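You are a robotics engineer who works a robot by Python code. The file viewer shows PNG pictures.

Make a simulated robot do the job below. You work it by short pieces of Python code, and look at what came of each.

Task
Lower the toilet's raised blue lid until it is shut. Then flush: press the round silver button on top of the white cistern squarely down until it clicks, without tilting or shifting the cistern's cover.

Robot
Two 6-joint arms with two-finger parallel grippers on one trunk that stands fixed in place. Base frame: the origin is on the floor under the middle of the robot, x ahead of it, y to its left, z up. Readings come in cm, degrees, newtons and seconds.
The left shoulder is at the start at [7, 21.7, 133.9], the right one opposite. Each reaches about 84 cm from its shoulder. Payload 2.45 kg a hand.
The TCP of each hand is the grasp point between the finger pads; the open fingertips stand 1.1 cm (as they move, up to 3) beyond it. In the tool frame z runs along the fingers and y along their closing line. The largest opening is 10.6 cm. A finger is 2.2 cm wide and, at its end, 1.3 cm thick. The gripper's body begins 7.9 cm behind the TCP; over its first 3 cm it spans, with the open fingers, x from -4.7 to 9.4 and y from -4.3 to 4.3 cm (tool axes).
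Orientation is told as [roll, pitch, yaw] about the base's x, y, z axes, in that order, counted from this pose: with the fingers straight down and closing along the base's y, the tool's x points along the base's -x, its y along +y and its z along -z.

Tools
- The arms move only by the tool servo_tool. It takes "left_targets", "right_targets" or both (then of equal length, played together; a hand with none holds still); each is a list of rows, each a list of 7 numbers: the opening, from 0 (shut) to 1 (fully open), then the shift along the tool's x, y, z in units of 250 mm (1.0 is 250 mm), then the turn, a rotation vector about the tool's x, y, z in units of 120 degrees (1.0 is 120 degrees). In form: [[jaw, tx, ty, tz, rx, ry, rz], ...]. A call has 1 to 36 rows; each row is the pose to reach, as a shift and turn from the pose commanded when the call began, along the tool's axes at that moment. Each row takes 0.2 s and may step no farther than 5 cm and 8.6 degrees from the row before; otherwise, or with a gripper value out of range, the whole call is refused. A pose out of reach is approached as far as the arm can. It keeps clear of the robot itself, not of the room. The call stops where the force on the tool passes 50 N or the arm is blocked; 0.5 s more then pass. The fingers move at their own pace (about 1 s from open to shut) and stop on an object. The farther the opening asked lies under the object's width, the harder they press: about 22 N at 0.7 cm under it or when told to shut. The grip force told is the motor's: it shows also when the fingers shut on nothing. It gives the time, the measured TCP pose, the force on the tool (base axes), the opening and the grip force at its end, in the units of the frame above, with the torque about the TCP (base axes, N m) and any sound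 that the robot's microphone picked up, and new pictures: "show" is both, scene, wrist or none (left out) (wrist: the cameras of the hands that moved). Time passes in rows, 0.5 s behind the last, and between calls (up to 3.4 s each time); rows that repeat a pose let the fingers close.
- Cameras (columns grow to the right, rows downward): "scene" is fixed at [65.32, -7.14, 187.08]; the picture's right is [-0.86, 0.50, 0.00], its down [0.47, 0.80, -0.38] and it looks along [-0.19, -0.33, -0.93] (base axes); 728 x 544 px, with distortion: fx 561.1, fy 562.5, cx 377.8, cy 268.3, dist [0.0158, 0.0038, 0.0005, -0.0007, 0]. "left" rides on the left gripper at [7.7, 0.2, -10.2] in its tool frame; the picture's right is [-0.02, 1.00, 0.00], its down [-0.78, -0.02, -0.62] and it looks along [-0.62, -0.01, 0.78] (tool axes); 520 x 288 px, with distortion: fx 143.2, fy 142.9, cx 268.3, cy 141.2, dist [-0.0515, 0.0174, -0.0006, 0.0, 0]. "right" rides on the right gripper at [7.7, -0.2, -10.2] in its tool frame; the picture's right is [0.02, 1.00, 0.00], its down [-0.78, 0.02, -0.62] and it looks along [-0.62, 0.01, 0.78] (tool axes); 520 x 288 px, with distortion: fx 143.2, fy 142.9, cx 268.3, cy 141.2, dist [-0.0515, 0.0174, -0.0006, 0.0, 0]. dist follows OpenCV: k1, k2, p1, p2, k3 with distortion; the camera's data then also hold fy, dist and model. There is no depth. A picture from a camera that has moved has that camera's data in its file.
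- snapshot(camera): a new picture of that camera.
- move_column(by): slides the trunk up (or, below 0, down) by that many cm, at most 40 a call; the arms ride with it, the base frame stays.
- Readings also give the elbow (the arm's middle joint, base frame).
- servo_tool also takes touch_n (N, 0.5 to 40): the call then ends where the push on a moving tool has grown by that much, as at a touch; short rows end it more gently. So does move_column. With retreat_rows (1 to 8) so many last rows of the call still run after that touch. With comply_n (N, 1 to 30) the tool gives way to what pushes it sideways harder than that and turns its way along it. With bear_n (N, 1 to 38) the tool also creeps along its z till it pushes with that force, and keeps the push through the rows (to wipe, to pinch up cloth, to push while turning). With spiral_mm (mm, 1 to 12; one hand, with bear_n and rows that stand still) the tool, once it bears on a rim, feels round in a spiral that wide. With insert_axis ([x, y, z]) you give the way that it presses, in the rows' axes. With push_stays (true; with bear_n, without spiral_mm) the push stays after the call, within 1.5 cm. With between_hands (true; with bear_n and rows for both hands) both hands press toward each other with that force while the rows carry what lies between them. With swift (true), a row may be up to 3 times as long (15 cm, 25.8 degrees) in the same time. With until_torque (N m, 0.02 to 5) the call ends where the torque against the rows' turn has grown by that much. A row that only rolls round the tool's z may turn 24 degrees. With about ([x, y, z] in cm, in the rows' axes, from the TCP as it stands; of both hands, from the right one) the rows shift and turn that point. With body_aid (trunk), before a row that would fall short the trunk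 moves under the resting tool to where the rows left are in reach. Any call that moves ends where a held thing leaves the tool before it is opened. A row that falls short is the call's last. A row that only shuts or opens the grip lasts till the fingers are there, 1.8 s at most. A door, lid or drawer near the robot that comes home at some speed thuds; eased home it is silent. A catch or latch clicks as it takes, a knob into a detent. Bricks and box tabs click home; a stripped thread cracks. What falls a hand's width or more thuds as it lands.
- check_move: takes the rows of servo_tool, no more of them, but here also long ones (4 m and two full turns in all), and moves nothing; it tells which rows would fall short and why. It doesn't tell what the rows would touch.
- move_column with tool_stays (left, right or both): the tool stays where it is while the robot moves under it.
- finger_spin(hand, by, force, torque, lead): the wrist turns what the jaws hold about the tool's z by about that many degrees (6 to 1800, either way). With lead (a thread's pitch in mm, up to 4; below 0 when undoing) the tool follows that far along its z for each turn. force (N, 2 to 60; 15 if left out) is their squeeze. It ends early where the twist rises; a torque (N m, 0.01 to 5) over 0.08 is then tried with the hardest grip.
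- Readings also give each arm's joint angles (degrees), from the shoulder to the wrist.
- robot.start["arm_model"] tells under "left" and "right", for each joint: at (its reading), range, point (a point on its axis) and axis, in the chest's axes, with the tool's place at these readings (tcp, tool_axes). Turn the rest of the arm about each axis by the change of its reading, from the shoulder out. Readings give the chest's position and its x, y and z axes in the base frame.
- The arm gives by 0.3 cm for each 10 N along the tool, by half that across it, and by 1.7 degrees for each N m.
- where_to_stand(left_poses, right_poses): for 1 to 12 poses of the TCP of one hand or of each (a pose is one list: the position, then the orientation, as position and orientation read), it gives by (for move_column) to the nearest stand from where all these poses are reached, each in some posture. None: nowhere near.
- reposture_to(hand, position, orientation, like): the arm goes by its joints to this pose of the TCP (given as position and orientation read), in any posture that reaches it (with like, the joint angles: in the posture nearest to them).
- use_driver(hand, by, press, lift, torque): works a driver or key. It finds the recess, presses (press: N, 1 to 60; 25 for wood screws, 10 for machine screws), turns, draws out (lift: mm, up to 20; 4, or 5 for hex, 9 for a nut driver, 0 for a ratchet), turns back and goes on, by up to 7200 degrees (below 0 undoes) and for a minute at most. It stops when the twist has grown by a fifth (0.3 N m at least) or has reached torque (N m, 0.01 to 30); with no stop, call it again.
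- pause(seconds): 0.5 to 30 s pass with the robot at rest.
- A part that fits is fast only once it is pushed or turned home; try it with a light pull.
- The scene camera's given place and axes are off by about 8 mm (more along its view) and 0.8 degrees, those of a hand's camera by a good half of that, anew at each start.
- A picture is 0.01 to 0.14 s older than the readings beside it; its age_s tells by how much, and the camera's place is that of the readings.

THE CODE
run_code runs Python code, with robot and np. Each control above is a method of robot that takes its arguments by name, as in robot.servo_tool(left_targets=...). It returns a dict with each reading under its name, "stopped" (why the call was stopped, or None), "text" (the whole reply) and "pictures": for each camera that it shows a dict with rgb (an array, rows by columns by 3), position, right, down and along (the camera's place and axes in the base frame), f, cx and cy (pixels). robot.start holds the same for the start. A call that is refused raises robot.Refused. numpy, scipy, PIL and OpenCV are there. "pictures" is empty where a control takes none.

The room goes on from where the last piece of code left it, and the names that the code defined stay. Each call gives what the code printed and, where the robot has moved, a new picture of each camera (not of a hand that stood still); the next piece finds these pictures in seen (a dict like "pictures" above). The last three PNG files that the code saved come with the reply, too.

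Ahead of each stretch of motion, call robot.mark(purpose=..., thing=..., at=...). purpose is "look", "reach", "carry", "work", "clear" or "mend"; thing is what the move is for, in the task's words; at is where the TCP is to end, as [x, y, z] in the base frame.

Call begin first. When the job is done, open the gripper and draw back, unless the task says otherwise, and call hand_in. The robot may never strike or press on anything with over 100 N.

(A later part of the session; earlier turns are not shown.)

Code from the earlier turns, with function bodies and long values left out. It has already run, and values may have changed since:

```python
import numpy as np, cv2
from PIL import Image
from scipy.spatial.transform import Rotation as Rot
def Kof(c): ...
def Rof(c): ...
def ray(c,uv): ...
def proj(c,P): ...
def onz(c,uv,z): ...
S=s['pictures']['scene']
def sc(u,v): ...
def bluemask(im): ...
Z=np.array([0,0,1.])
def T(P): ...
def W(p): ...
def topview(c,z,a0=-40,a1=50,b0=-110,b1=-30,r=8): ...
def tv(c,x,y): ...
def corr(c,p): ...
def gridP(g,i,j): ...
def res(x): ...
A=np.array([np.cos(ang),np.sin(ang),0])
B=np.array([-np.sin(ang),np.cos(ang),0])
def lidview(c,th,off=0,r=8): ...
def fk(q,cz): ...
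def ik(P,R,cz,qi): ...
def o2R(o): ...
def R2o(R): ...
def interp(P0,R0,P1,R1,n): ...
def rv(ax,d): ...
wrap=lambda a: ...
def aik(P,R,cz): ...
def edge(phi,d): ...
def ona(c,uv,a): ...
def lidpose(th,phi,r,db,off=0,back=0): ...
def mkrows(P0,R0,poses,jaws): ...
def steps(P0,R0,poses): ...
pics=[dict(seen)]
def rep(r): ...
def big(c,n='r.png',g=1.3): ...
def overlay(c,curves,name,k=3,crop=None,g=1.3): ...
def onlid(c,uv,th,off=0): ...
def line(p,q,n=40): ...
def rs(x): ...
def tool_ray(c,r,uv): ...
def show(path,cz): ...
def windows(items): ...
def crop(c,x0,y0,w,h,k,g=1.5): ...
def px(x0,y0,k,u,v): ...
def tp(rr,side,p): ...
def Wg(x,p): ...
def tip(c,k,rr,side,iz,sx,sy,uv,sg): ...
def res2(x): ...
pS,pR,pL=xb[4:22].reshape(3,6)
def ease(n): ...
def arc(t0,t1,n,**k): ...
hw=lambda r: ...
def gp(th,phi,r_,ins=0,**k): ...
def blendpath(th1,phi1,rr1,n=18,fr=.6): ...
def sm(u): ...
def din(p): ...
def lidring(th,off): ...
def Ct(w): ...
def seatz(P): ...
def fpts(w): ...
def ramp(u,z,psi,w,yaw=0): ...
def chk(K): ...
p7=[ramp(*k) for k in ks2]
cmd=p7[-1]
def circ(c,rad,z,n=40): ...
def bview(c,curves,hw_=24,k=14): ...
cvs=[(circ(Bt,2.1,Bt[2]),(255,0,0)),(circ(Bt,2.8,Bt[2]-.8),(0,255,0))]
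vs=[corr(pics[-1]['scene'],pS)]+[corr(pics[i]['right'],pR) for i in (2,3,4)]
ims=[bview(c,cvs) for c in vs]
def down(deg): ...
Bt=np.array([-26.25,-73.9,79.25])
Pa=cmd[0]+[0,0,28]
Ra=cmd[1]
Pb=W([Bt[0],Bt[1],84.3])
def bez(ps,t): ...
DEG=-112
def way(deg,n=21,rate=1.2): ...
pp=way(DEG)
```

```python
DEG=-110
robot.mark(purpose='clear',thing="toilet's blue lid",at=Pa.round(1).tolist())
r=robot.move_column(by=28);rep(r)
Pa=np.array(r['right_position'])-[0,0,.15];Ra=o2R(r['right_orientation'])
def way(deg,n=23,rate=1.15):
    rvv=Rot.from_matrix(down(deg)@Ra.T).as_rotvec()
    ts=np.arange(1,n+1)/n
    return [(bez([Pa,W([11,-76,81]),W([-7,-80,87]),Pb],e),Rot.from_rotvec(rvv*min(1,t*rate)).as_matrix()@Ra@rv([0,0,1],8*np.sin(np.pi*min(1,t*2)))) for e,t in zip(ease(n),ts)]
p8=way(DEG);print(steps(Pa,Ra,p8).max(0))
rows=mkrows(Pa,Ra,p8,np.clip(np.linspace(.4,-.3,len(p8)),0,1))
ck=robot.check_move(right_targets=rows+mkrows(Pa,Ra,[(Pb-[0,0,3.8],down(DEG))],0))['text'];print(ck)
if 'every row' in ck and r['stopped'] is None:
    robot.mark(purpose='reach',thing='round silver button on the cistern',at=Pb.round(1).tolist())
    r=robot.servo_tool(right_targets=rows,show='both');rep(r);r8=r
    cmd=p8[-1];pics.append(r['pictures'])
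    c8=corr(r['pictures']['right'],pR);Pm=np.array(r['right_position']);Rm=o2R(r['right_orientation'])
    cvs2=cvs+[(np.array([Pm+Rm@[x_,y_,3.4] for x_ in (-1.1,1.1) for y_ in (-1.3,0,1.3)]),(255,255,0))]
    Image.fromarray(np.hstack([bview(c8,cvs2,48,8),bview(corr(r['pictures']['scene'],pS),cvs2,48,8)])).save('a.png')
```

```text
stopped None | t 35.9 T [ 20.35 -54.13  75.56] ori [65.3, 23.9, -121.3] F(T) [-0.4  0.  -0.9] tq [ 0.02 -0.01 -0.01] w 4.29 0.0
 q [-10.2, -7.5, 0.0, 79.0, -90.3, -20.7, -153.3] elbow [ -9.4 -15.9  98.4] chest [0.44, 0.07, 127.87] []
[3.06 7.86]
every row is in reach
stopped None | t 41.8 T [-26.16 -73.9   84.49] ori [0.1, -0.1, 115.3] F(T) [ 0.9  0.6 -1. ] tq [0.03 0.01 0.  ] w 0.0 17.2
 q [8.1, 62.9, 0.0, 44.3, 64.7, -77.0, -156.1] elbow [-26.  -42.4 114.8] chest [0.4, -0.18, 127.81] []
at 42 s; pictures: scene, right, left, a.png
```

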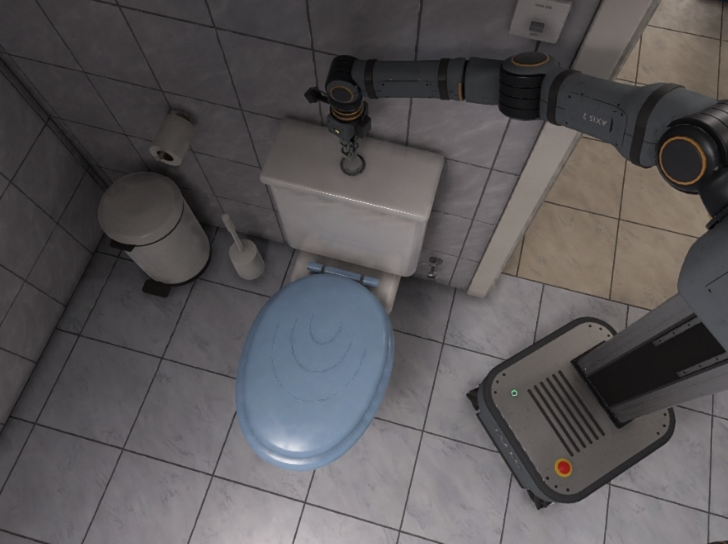

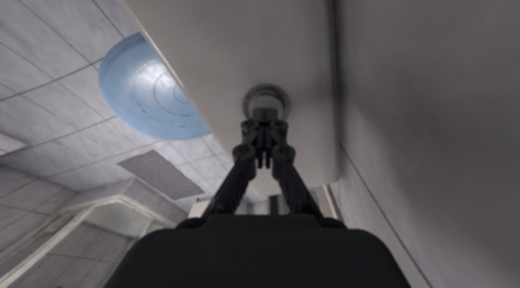

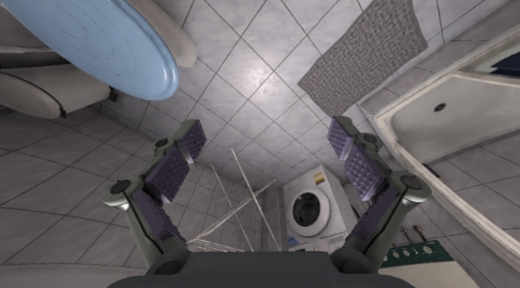

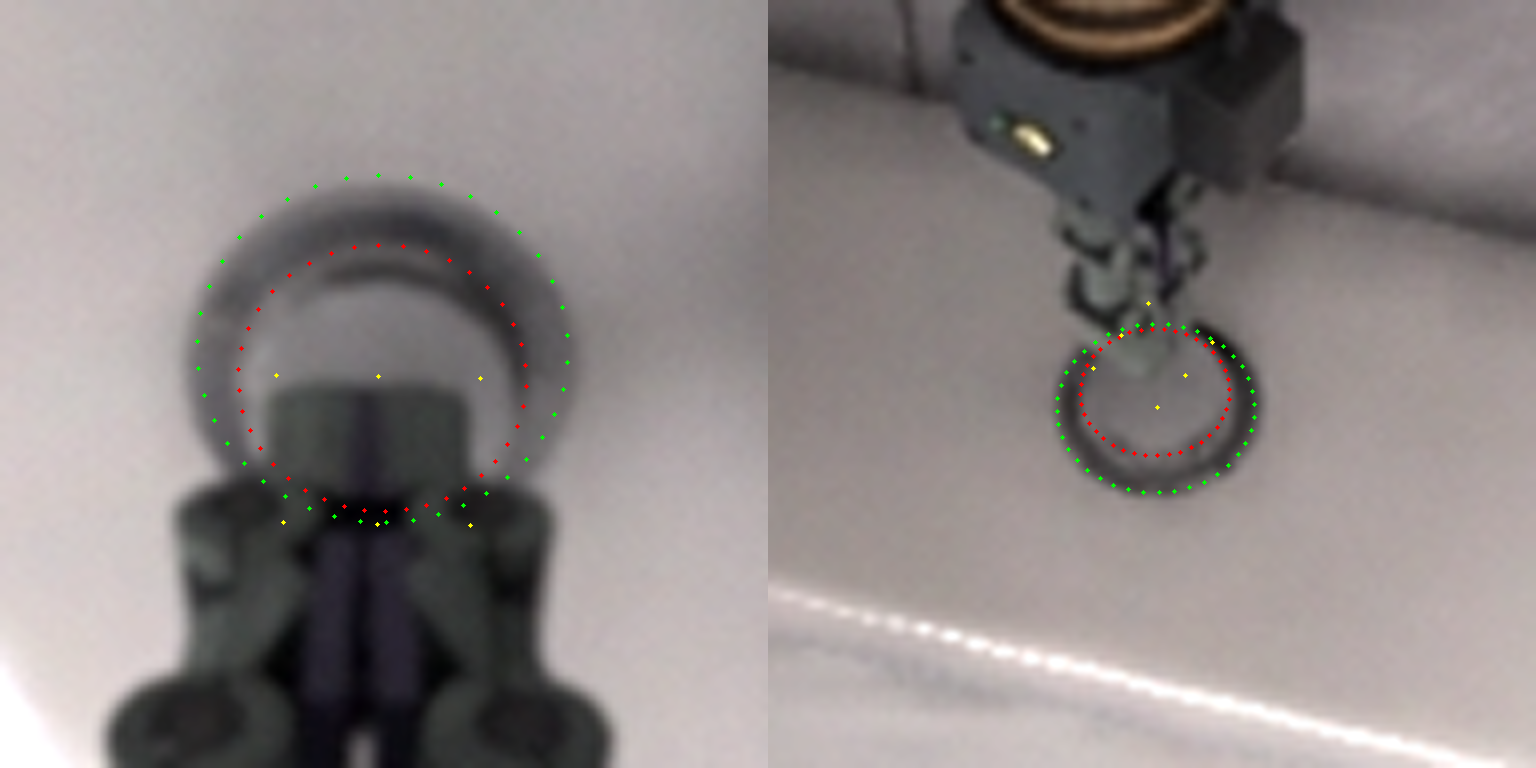

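```python
dz=np.r_[.5,1.0,1.4,np.arange(1.65,4.06,.15)]
rows=[[0,0,min(1,(i+1)/3)*.12/25,float(d)/25,0,0,0] for i,d in enumerate(dz)]
ck=robot.check_move(right_targets=rows)['text'];print(ck)
if 'every row' in ck:
    robot.mark(purpose='work',thing='round silver button on the cistern',at=(Pb-[0,0,3]).round(1).tolist())
    r=robot.servo_tool(right_targets=rows,touch_n=24,show='both');rep(r);r9=r;print(r['text'][:200],'...',r['text'][-300:])
    pics.append(r['pictures'])
    Image.fromarray(np.hstack([bview(corr(r['pictures']['right'],pR),cvs,48,8),bview(corr(r['pictures']['scene'],pS),cvs,48,8)])).save('a.png')
```

```text
every row is in reach
stopped None | t 46.1 T [-26.38 -73.88  81.53] ori [0.1, 0.3, 115.3] F(T) [-1.5 -0.6 20.6] tq [ 0.01  0.03 -0.04] w 0.0 16.1
 q [17.8, 57.1, 0.0, 32.5, 56.2, -74.1, -162.7] elbow [-22.5 -43.3 113.6] chest [0.17, 0.18, 127.84] ['heard: click']
t: 46.1
left_position: [63.97, 21.86, 103.12]
left_orientation: [0.0, 0.1, 0.0]
left_force: [-0.6, -0.1, -0.4]
left_torque: [-0.04, 0.0, 0.04]
left_grip_width: 10.6
left_grip_force: 0.0
left_joint ang ... 56.2, -74.1, -162.7]
right_elbow: [14.86, -46.53, 113.64]
right joints allow a turn about the tool's z of: [330.0, -10.0]
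trunk travel left (down, up): [-75.1, 18.9]
chest position: [0.17, 0.18, 127.84]
chest axes: [[1.0, -0.0001, -0.0013], [0.0001, 1.0, -0.0017], [0.0013, 0.0017, 1.0]]
heard: click
at 46 s; pictures: scene, right, a.png
```

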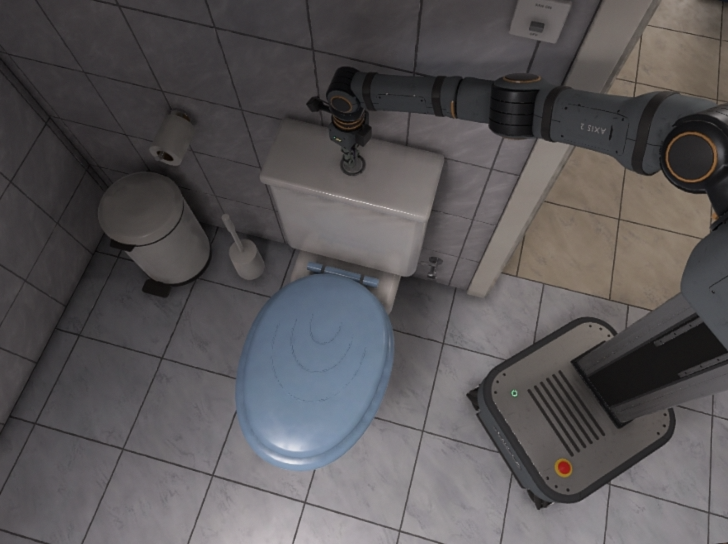

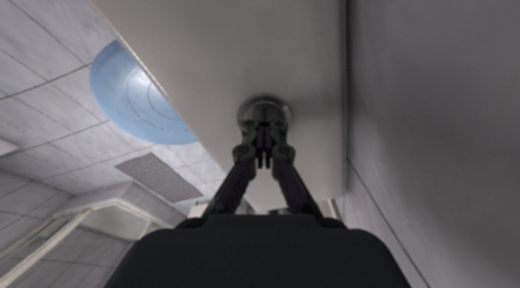

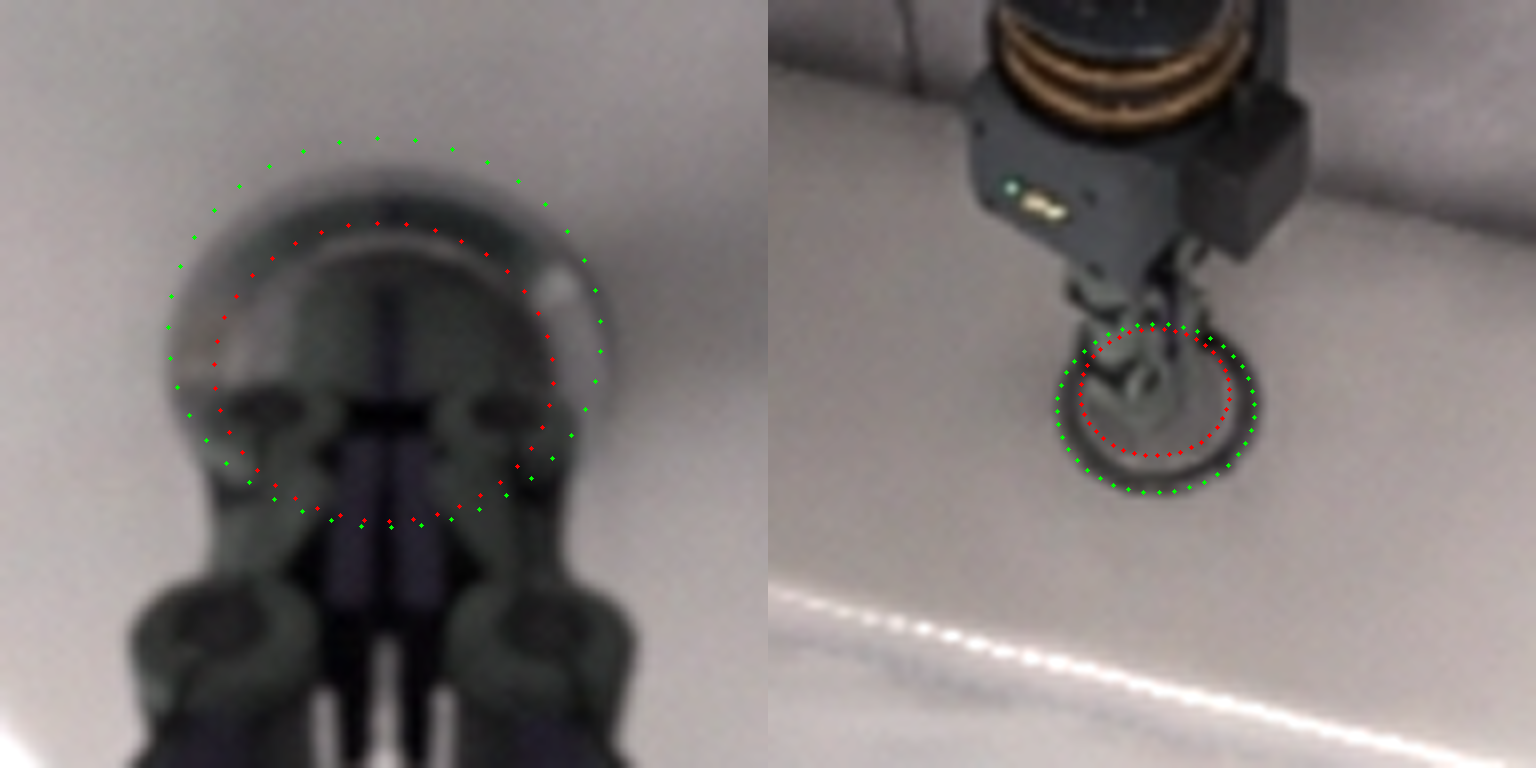

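```python
Rd=down(DEG);cmd=(Pb+Rd@[0,.12,dz[-1]],Rd)
up=cmd[0].copy();up[2]=84
Pe=W([-2,-79,90])
p10=[(cmd[0]+[0,0,d],Rd) for d in (1,2.3,3.6)]+[(bez([up,W([-23,-77,85.5]),W([-12,-79.5,88]),Pe],e),Rd) for e in ease(9)]
show(p10,127.85)
rows=mkrows(*cmd,p10,[0,0,0,0,0,.15,.35,.55,.75,.9,1,1])
ck=robot.check_move(right_targets=rows)['text'];print(ck,steps(*cmd,p10).max(0))
em=min(T(fk(aik(*p,127.85)[0][0],127.85)[2][3])[0] for p in p10);print(em)
if 'every row' in ck and em>-25.3:
    robot.mark(purpose='clear',thing='round silver button on the cistern',at=Pe.round(1).tolist())
    r=robot.servo_tool(right_targets=rows,show='both');rep(r);print(r['text'][-200:])
    e=r['pictures']['scene']
    Image.fromarray(np.vstack([crop(S,240,0,350,230,4),crop(e,240,0,350,230,4)])).save('a.png')
    d=np.abs(e['rgb'].astype(float)-pics[2]['scene']['rgb']).mean(2)
    Image.fromarray(np.clip(d*6,0,255).astype(np.uint8)).resize((1456,1088)).save('b.png')
```

```text
[-26.4 -73.9  81.2] [ 0.  0. -1.] (array([  19.,   57.,    0.,   32.,   55.,  -74., -163.]), 9, [[-22.0, -43.0, 113.0], [-26.0, -74.0, 103.0]])
[-26.4 -73.9  82.6] [ 0.  0. -1.] (array([  15.,   59.,    0.,   36.,   59.,  -76., -161.]), 11, [[-24.0, -43.0, 114.0], [-26.0, -74.0, 104.0]])
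[-26.4 -73.9  83.8] [ 0.  0. -1.] (array([  12.,   61.,    0.,   40.,   61.,  -77., -159.]), 13, [[-25.0, -43.0, 114.0], [-26.0, -74.0, 106.0]])
[-25.7 -74.4  84.3] [ 0.  0. -1.] (array([  15.,   60.,    0.,   39.,   59.,  -78., -159.]), 13, [[-24.0, -43.0, 114.0], [-26.0, -74.0, 106.0]])
[-24.2 -75.3  84.8] [ 0.  0. -1.] (array([  20.,   58.,    0.,   37.,   54.,  -79., -159.]), 13, [[-22.0, -44.0, 114.0], [-24.0, -75.0, 106.0]])
[-21.8 -76.3  85.5] [ 0.  0. -1.] (array([  26.,   56.,    0.,   35.,   48.,  -81., -158.]), 14, [[-21.0, -45.0, 114.0], [-22.0, -76.0, 107.0]])
[-18.6 -77.3  86.3] [ 0.  0. -1.] (array([  33.,   52.,    0.,   34.,   42.,  -83., -157.]), 15, [[-18.0, -46.0, 114.0], [-19.0, -77.0, 108.0]])
[-14.7 -78.2  87.3] [ 0.  0. -1.] (array([  38.,   49.,    0.,   33.,   36.,  -85., -154.]), 18, [[-16.0, -46.0, 114.0], [-15.0, -78.0, 109.0]])
[-10.6 -78.8  88.2] [ 0.  0. -1.] (array([  43.,   45.,    0.,   32.,   31.,  -86., -152.]), 20, [[-14.0, -47.0, 115.0], [-11.0, -79.0, 110.0]])
[ -6.8 -79.   89. ] [ 0.  0. -1.] (array([  48.,   41.,    0.,   31.,   26.,  -87., -150.]), 22, [[-11.0, -47.0, 115.0], [-7.0, -79.0, 111.0]])
[ -3.8 -79.1  89.6] [ 0.  0. -1.] (array([  51.,   38.,    0.,   30.,   23.,  -87., -148.]), 24, [[-9.0, -47.0, 115.0], [-4.0, -79.0, 111.0]])
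[ -2. -79.  90.] [ 0.  0. -1.] (array([  53.,   37.,    0.,   29.,   21.,  -88., -147.]), 25, [[-8.0, -48.0, 116.0], [-2.0, -79.0, 112.0]])
every row is in reach [4.21 0.  ]
-24.59457156735928
stopped None | t 49.2 T [ -1.92 -79.13  90.06] ori [0.0, -0.4, 115.3] F(T) [-0.5  0.1  0.4] tq [-0.01  0.01 -0.01] w 10.58 0.1
 q [50.7, 37.3, 0.0, 32.4, 22.8, -89.4, -146.0] elbow [ -9.1 -47.3 115.2] chest [0.46, -0.21, 127.82] []
rn about the tool's z of: [310.0, -20.0]
trunk travel left (down, up): [-75.1, 18.9]
chest position: [0.46, -0.21, 127.82]
chest axes: [[1.0, 0.0, -0.0039], [0.0, 1.0, 0.0014], [0.0039, -0.0014, 1.0]]
at 49 s; pictures: scene, right, a.png, b.png
```

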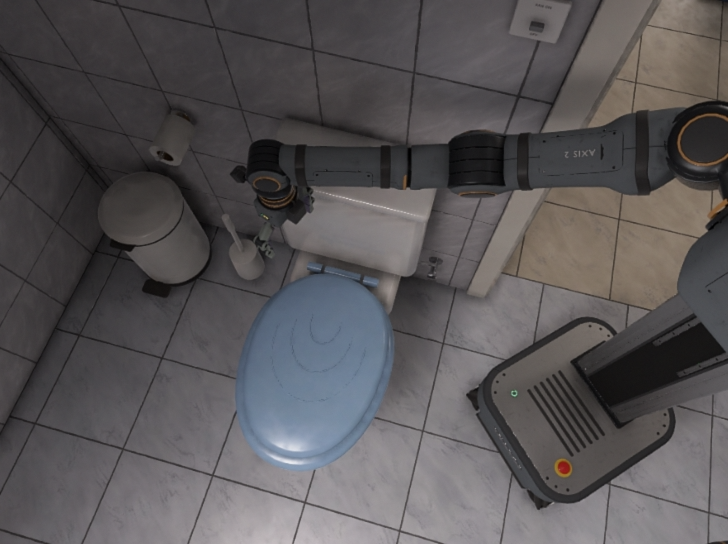

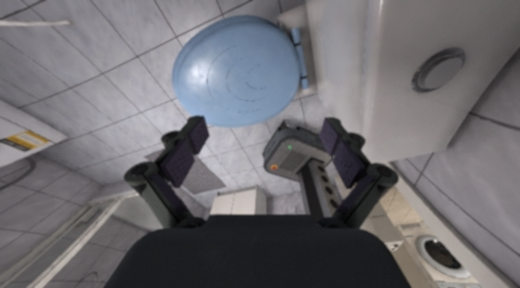

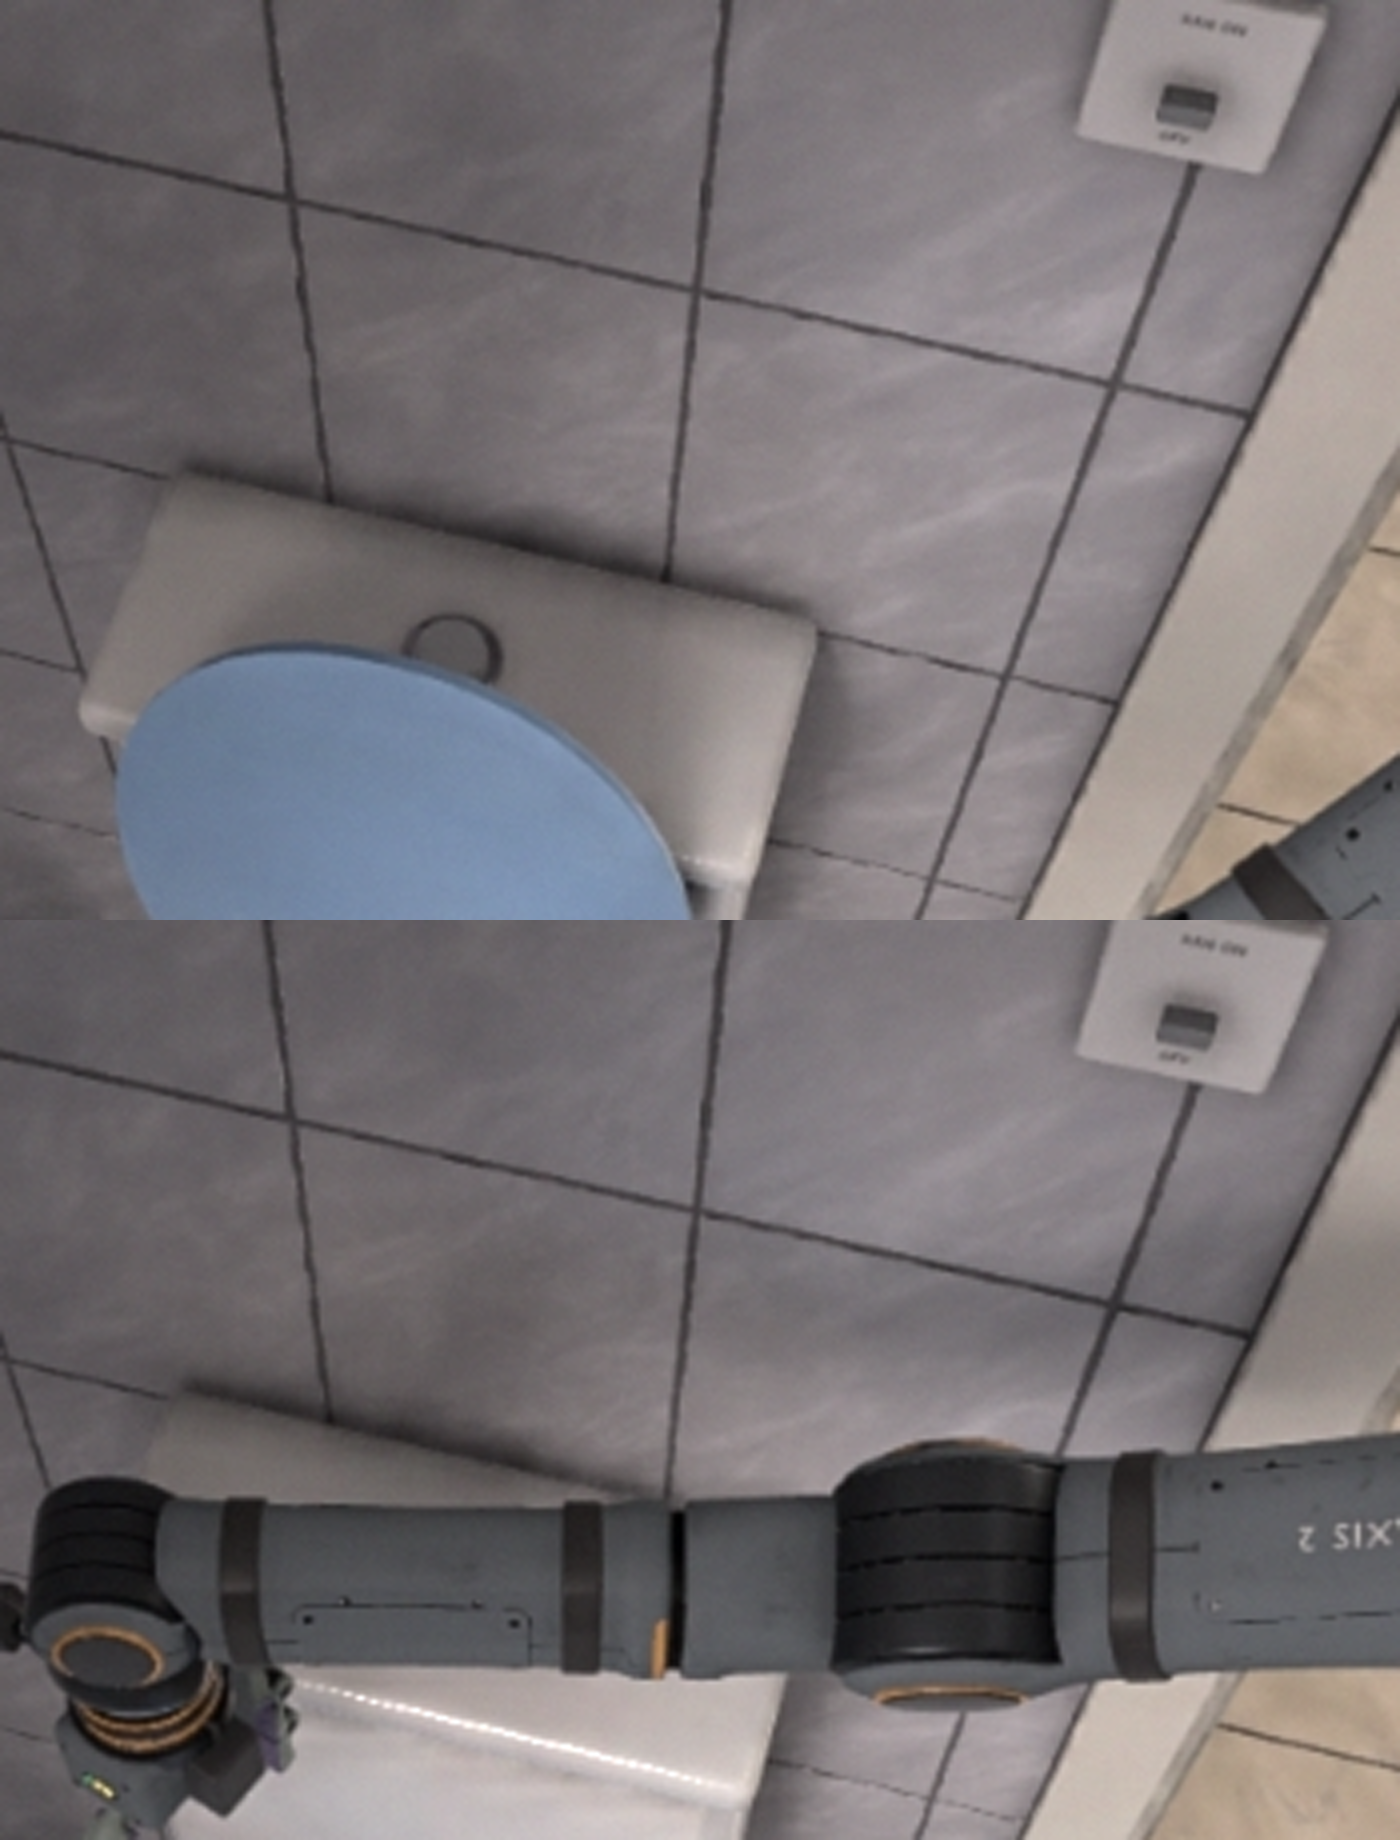

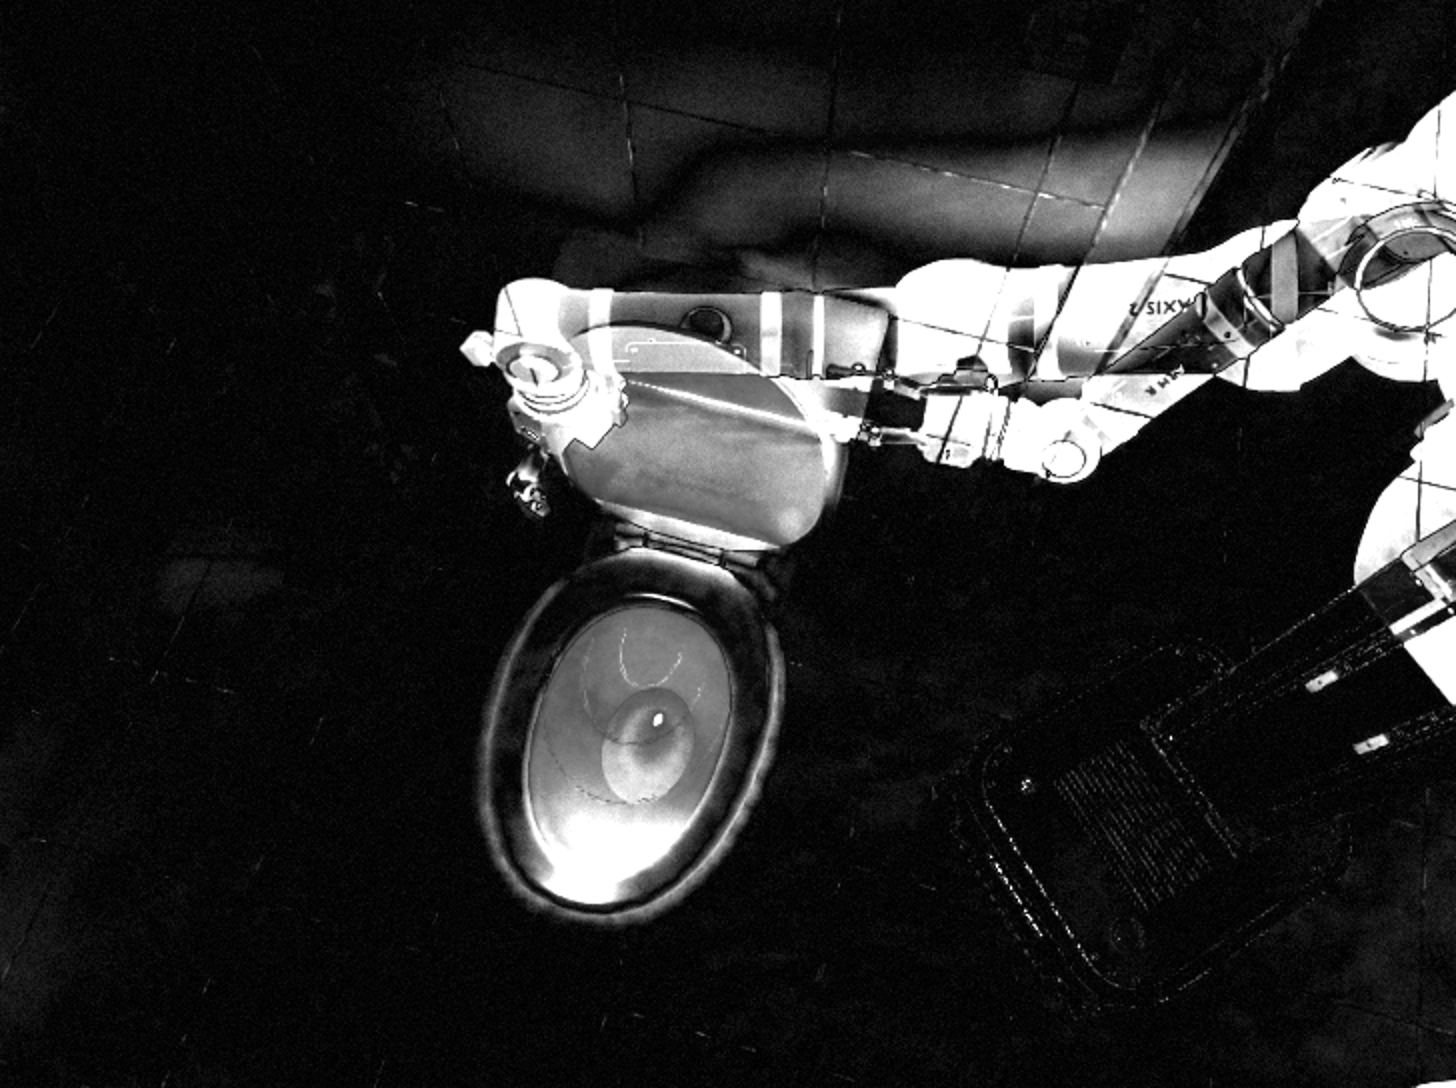

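Request:
hand_in()

```text
Handed in.
```

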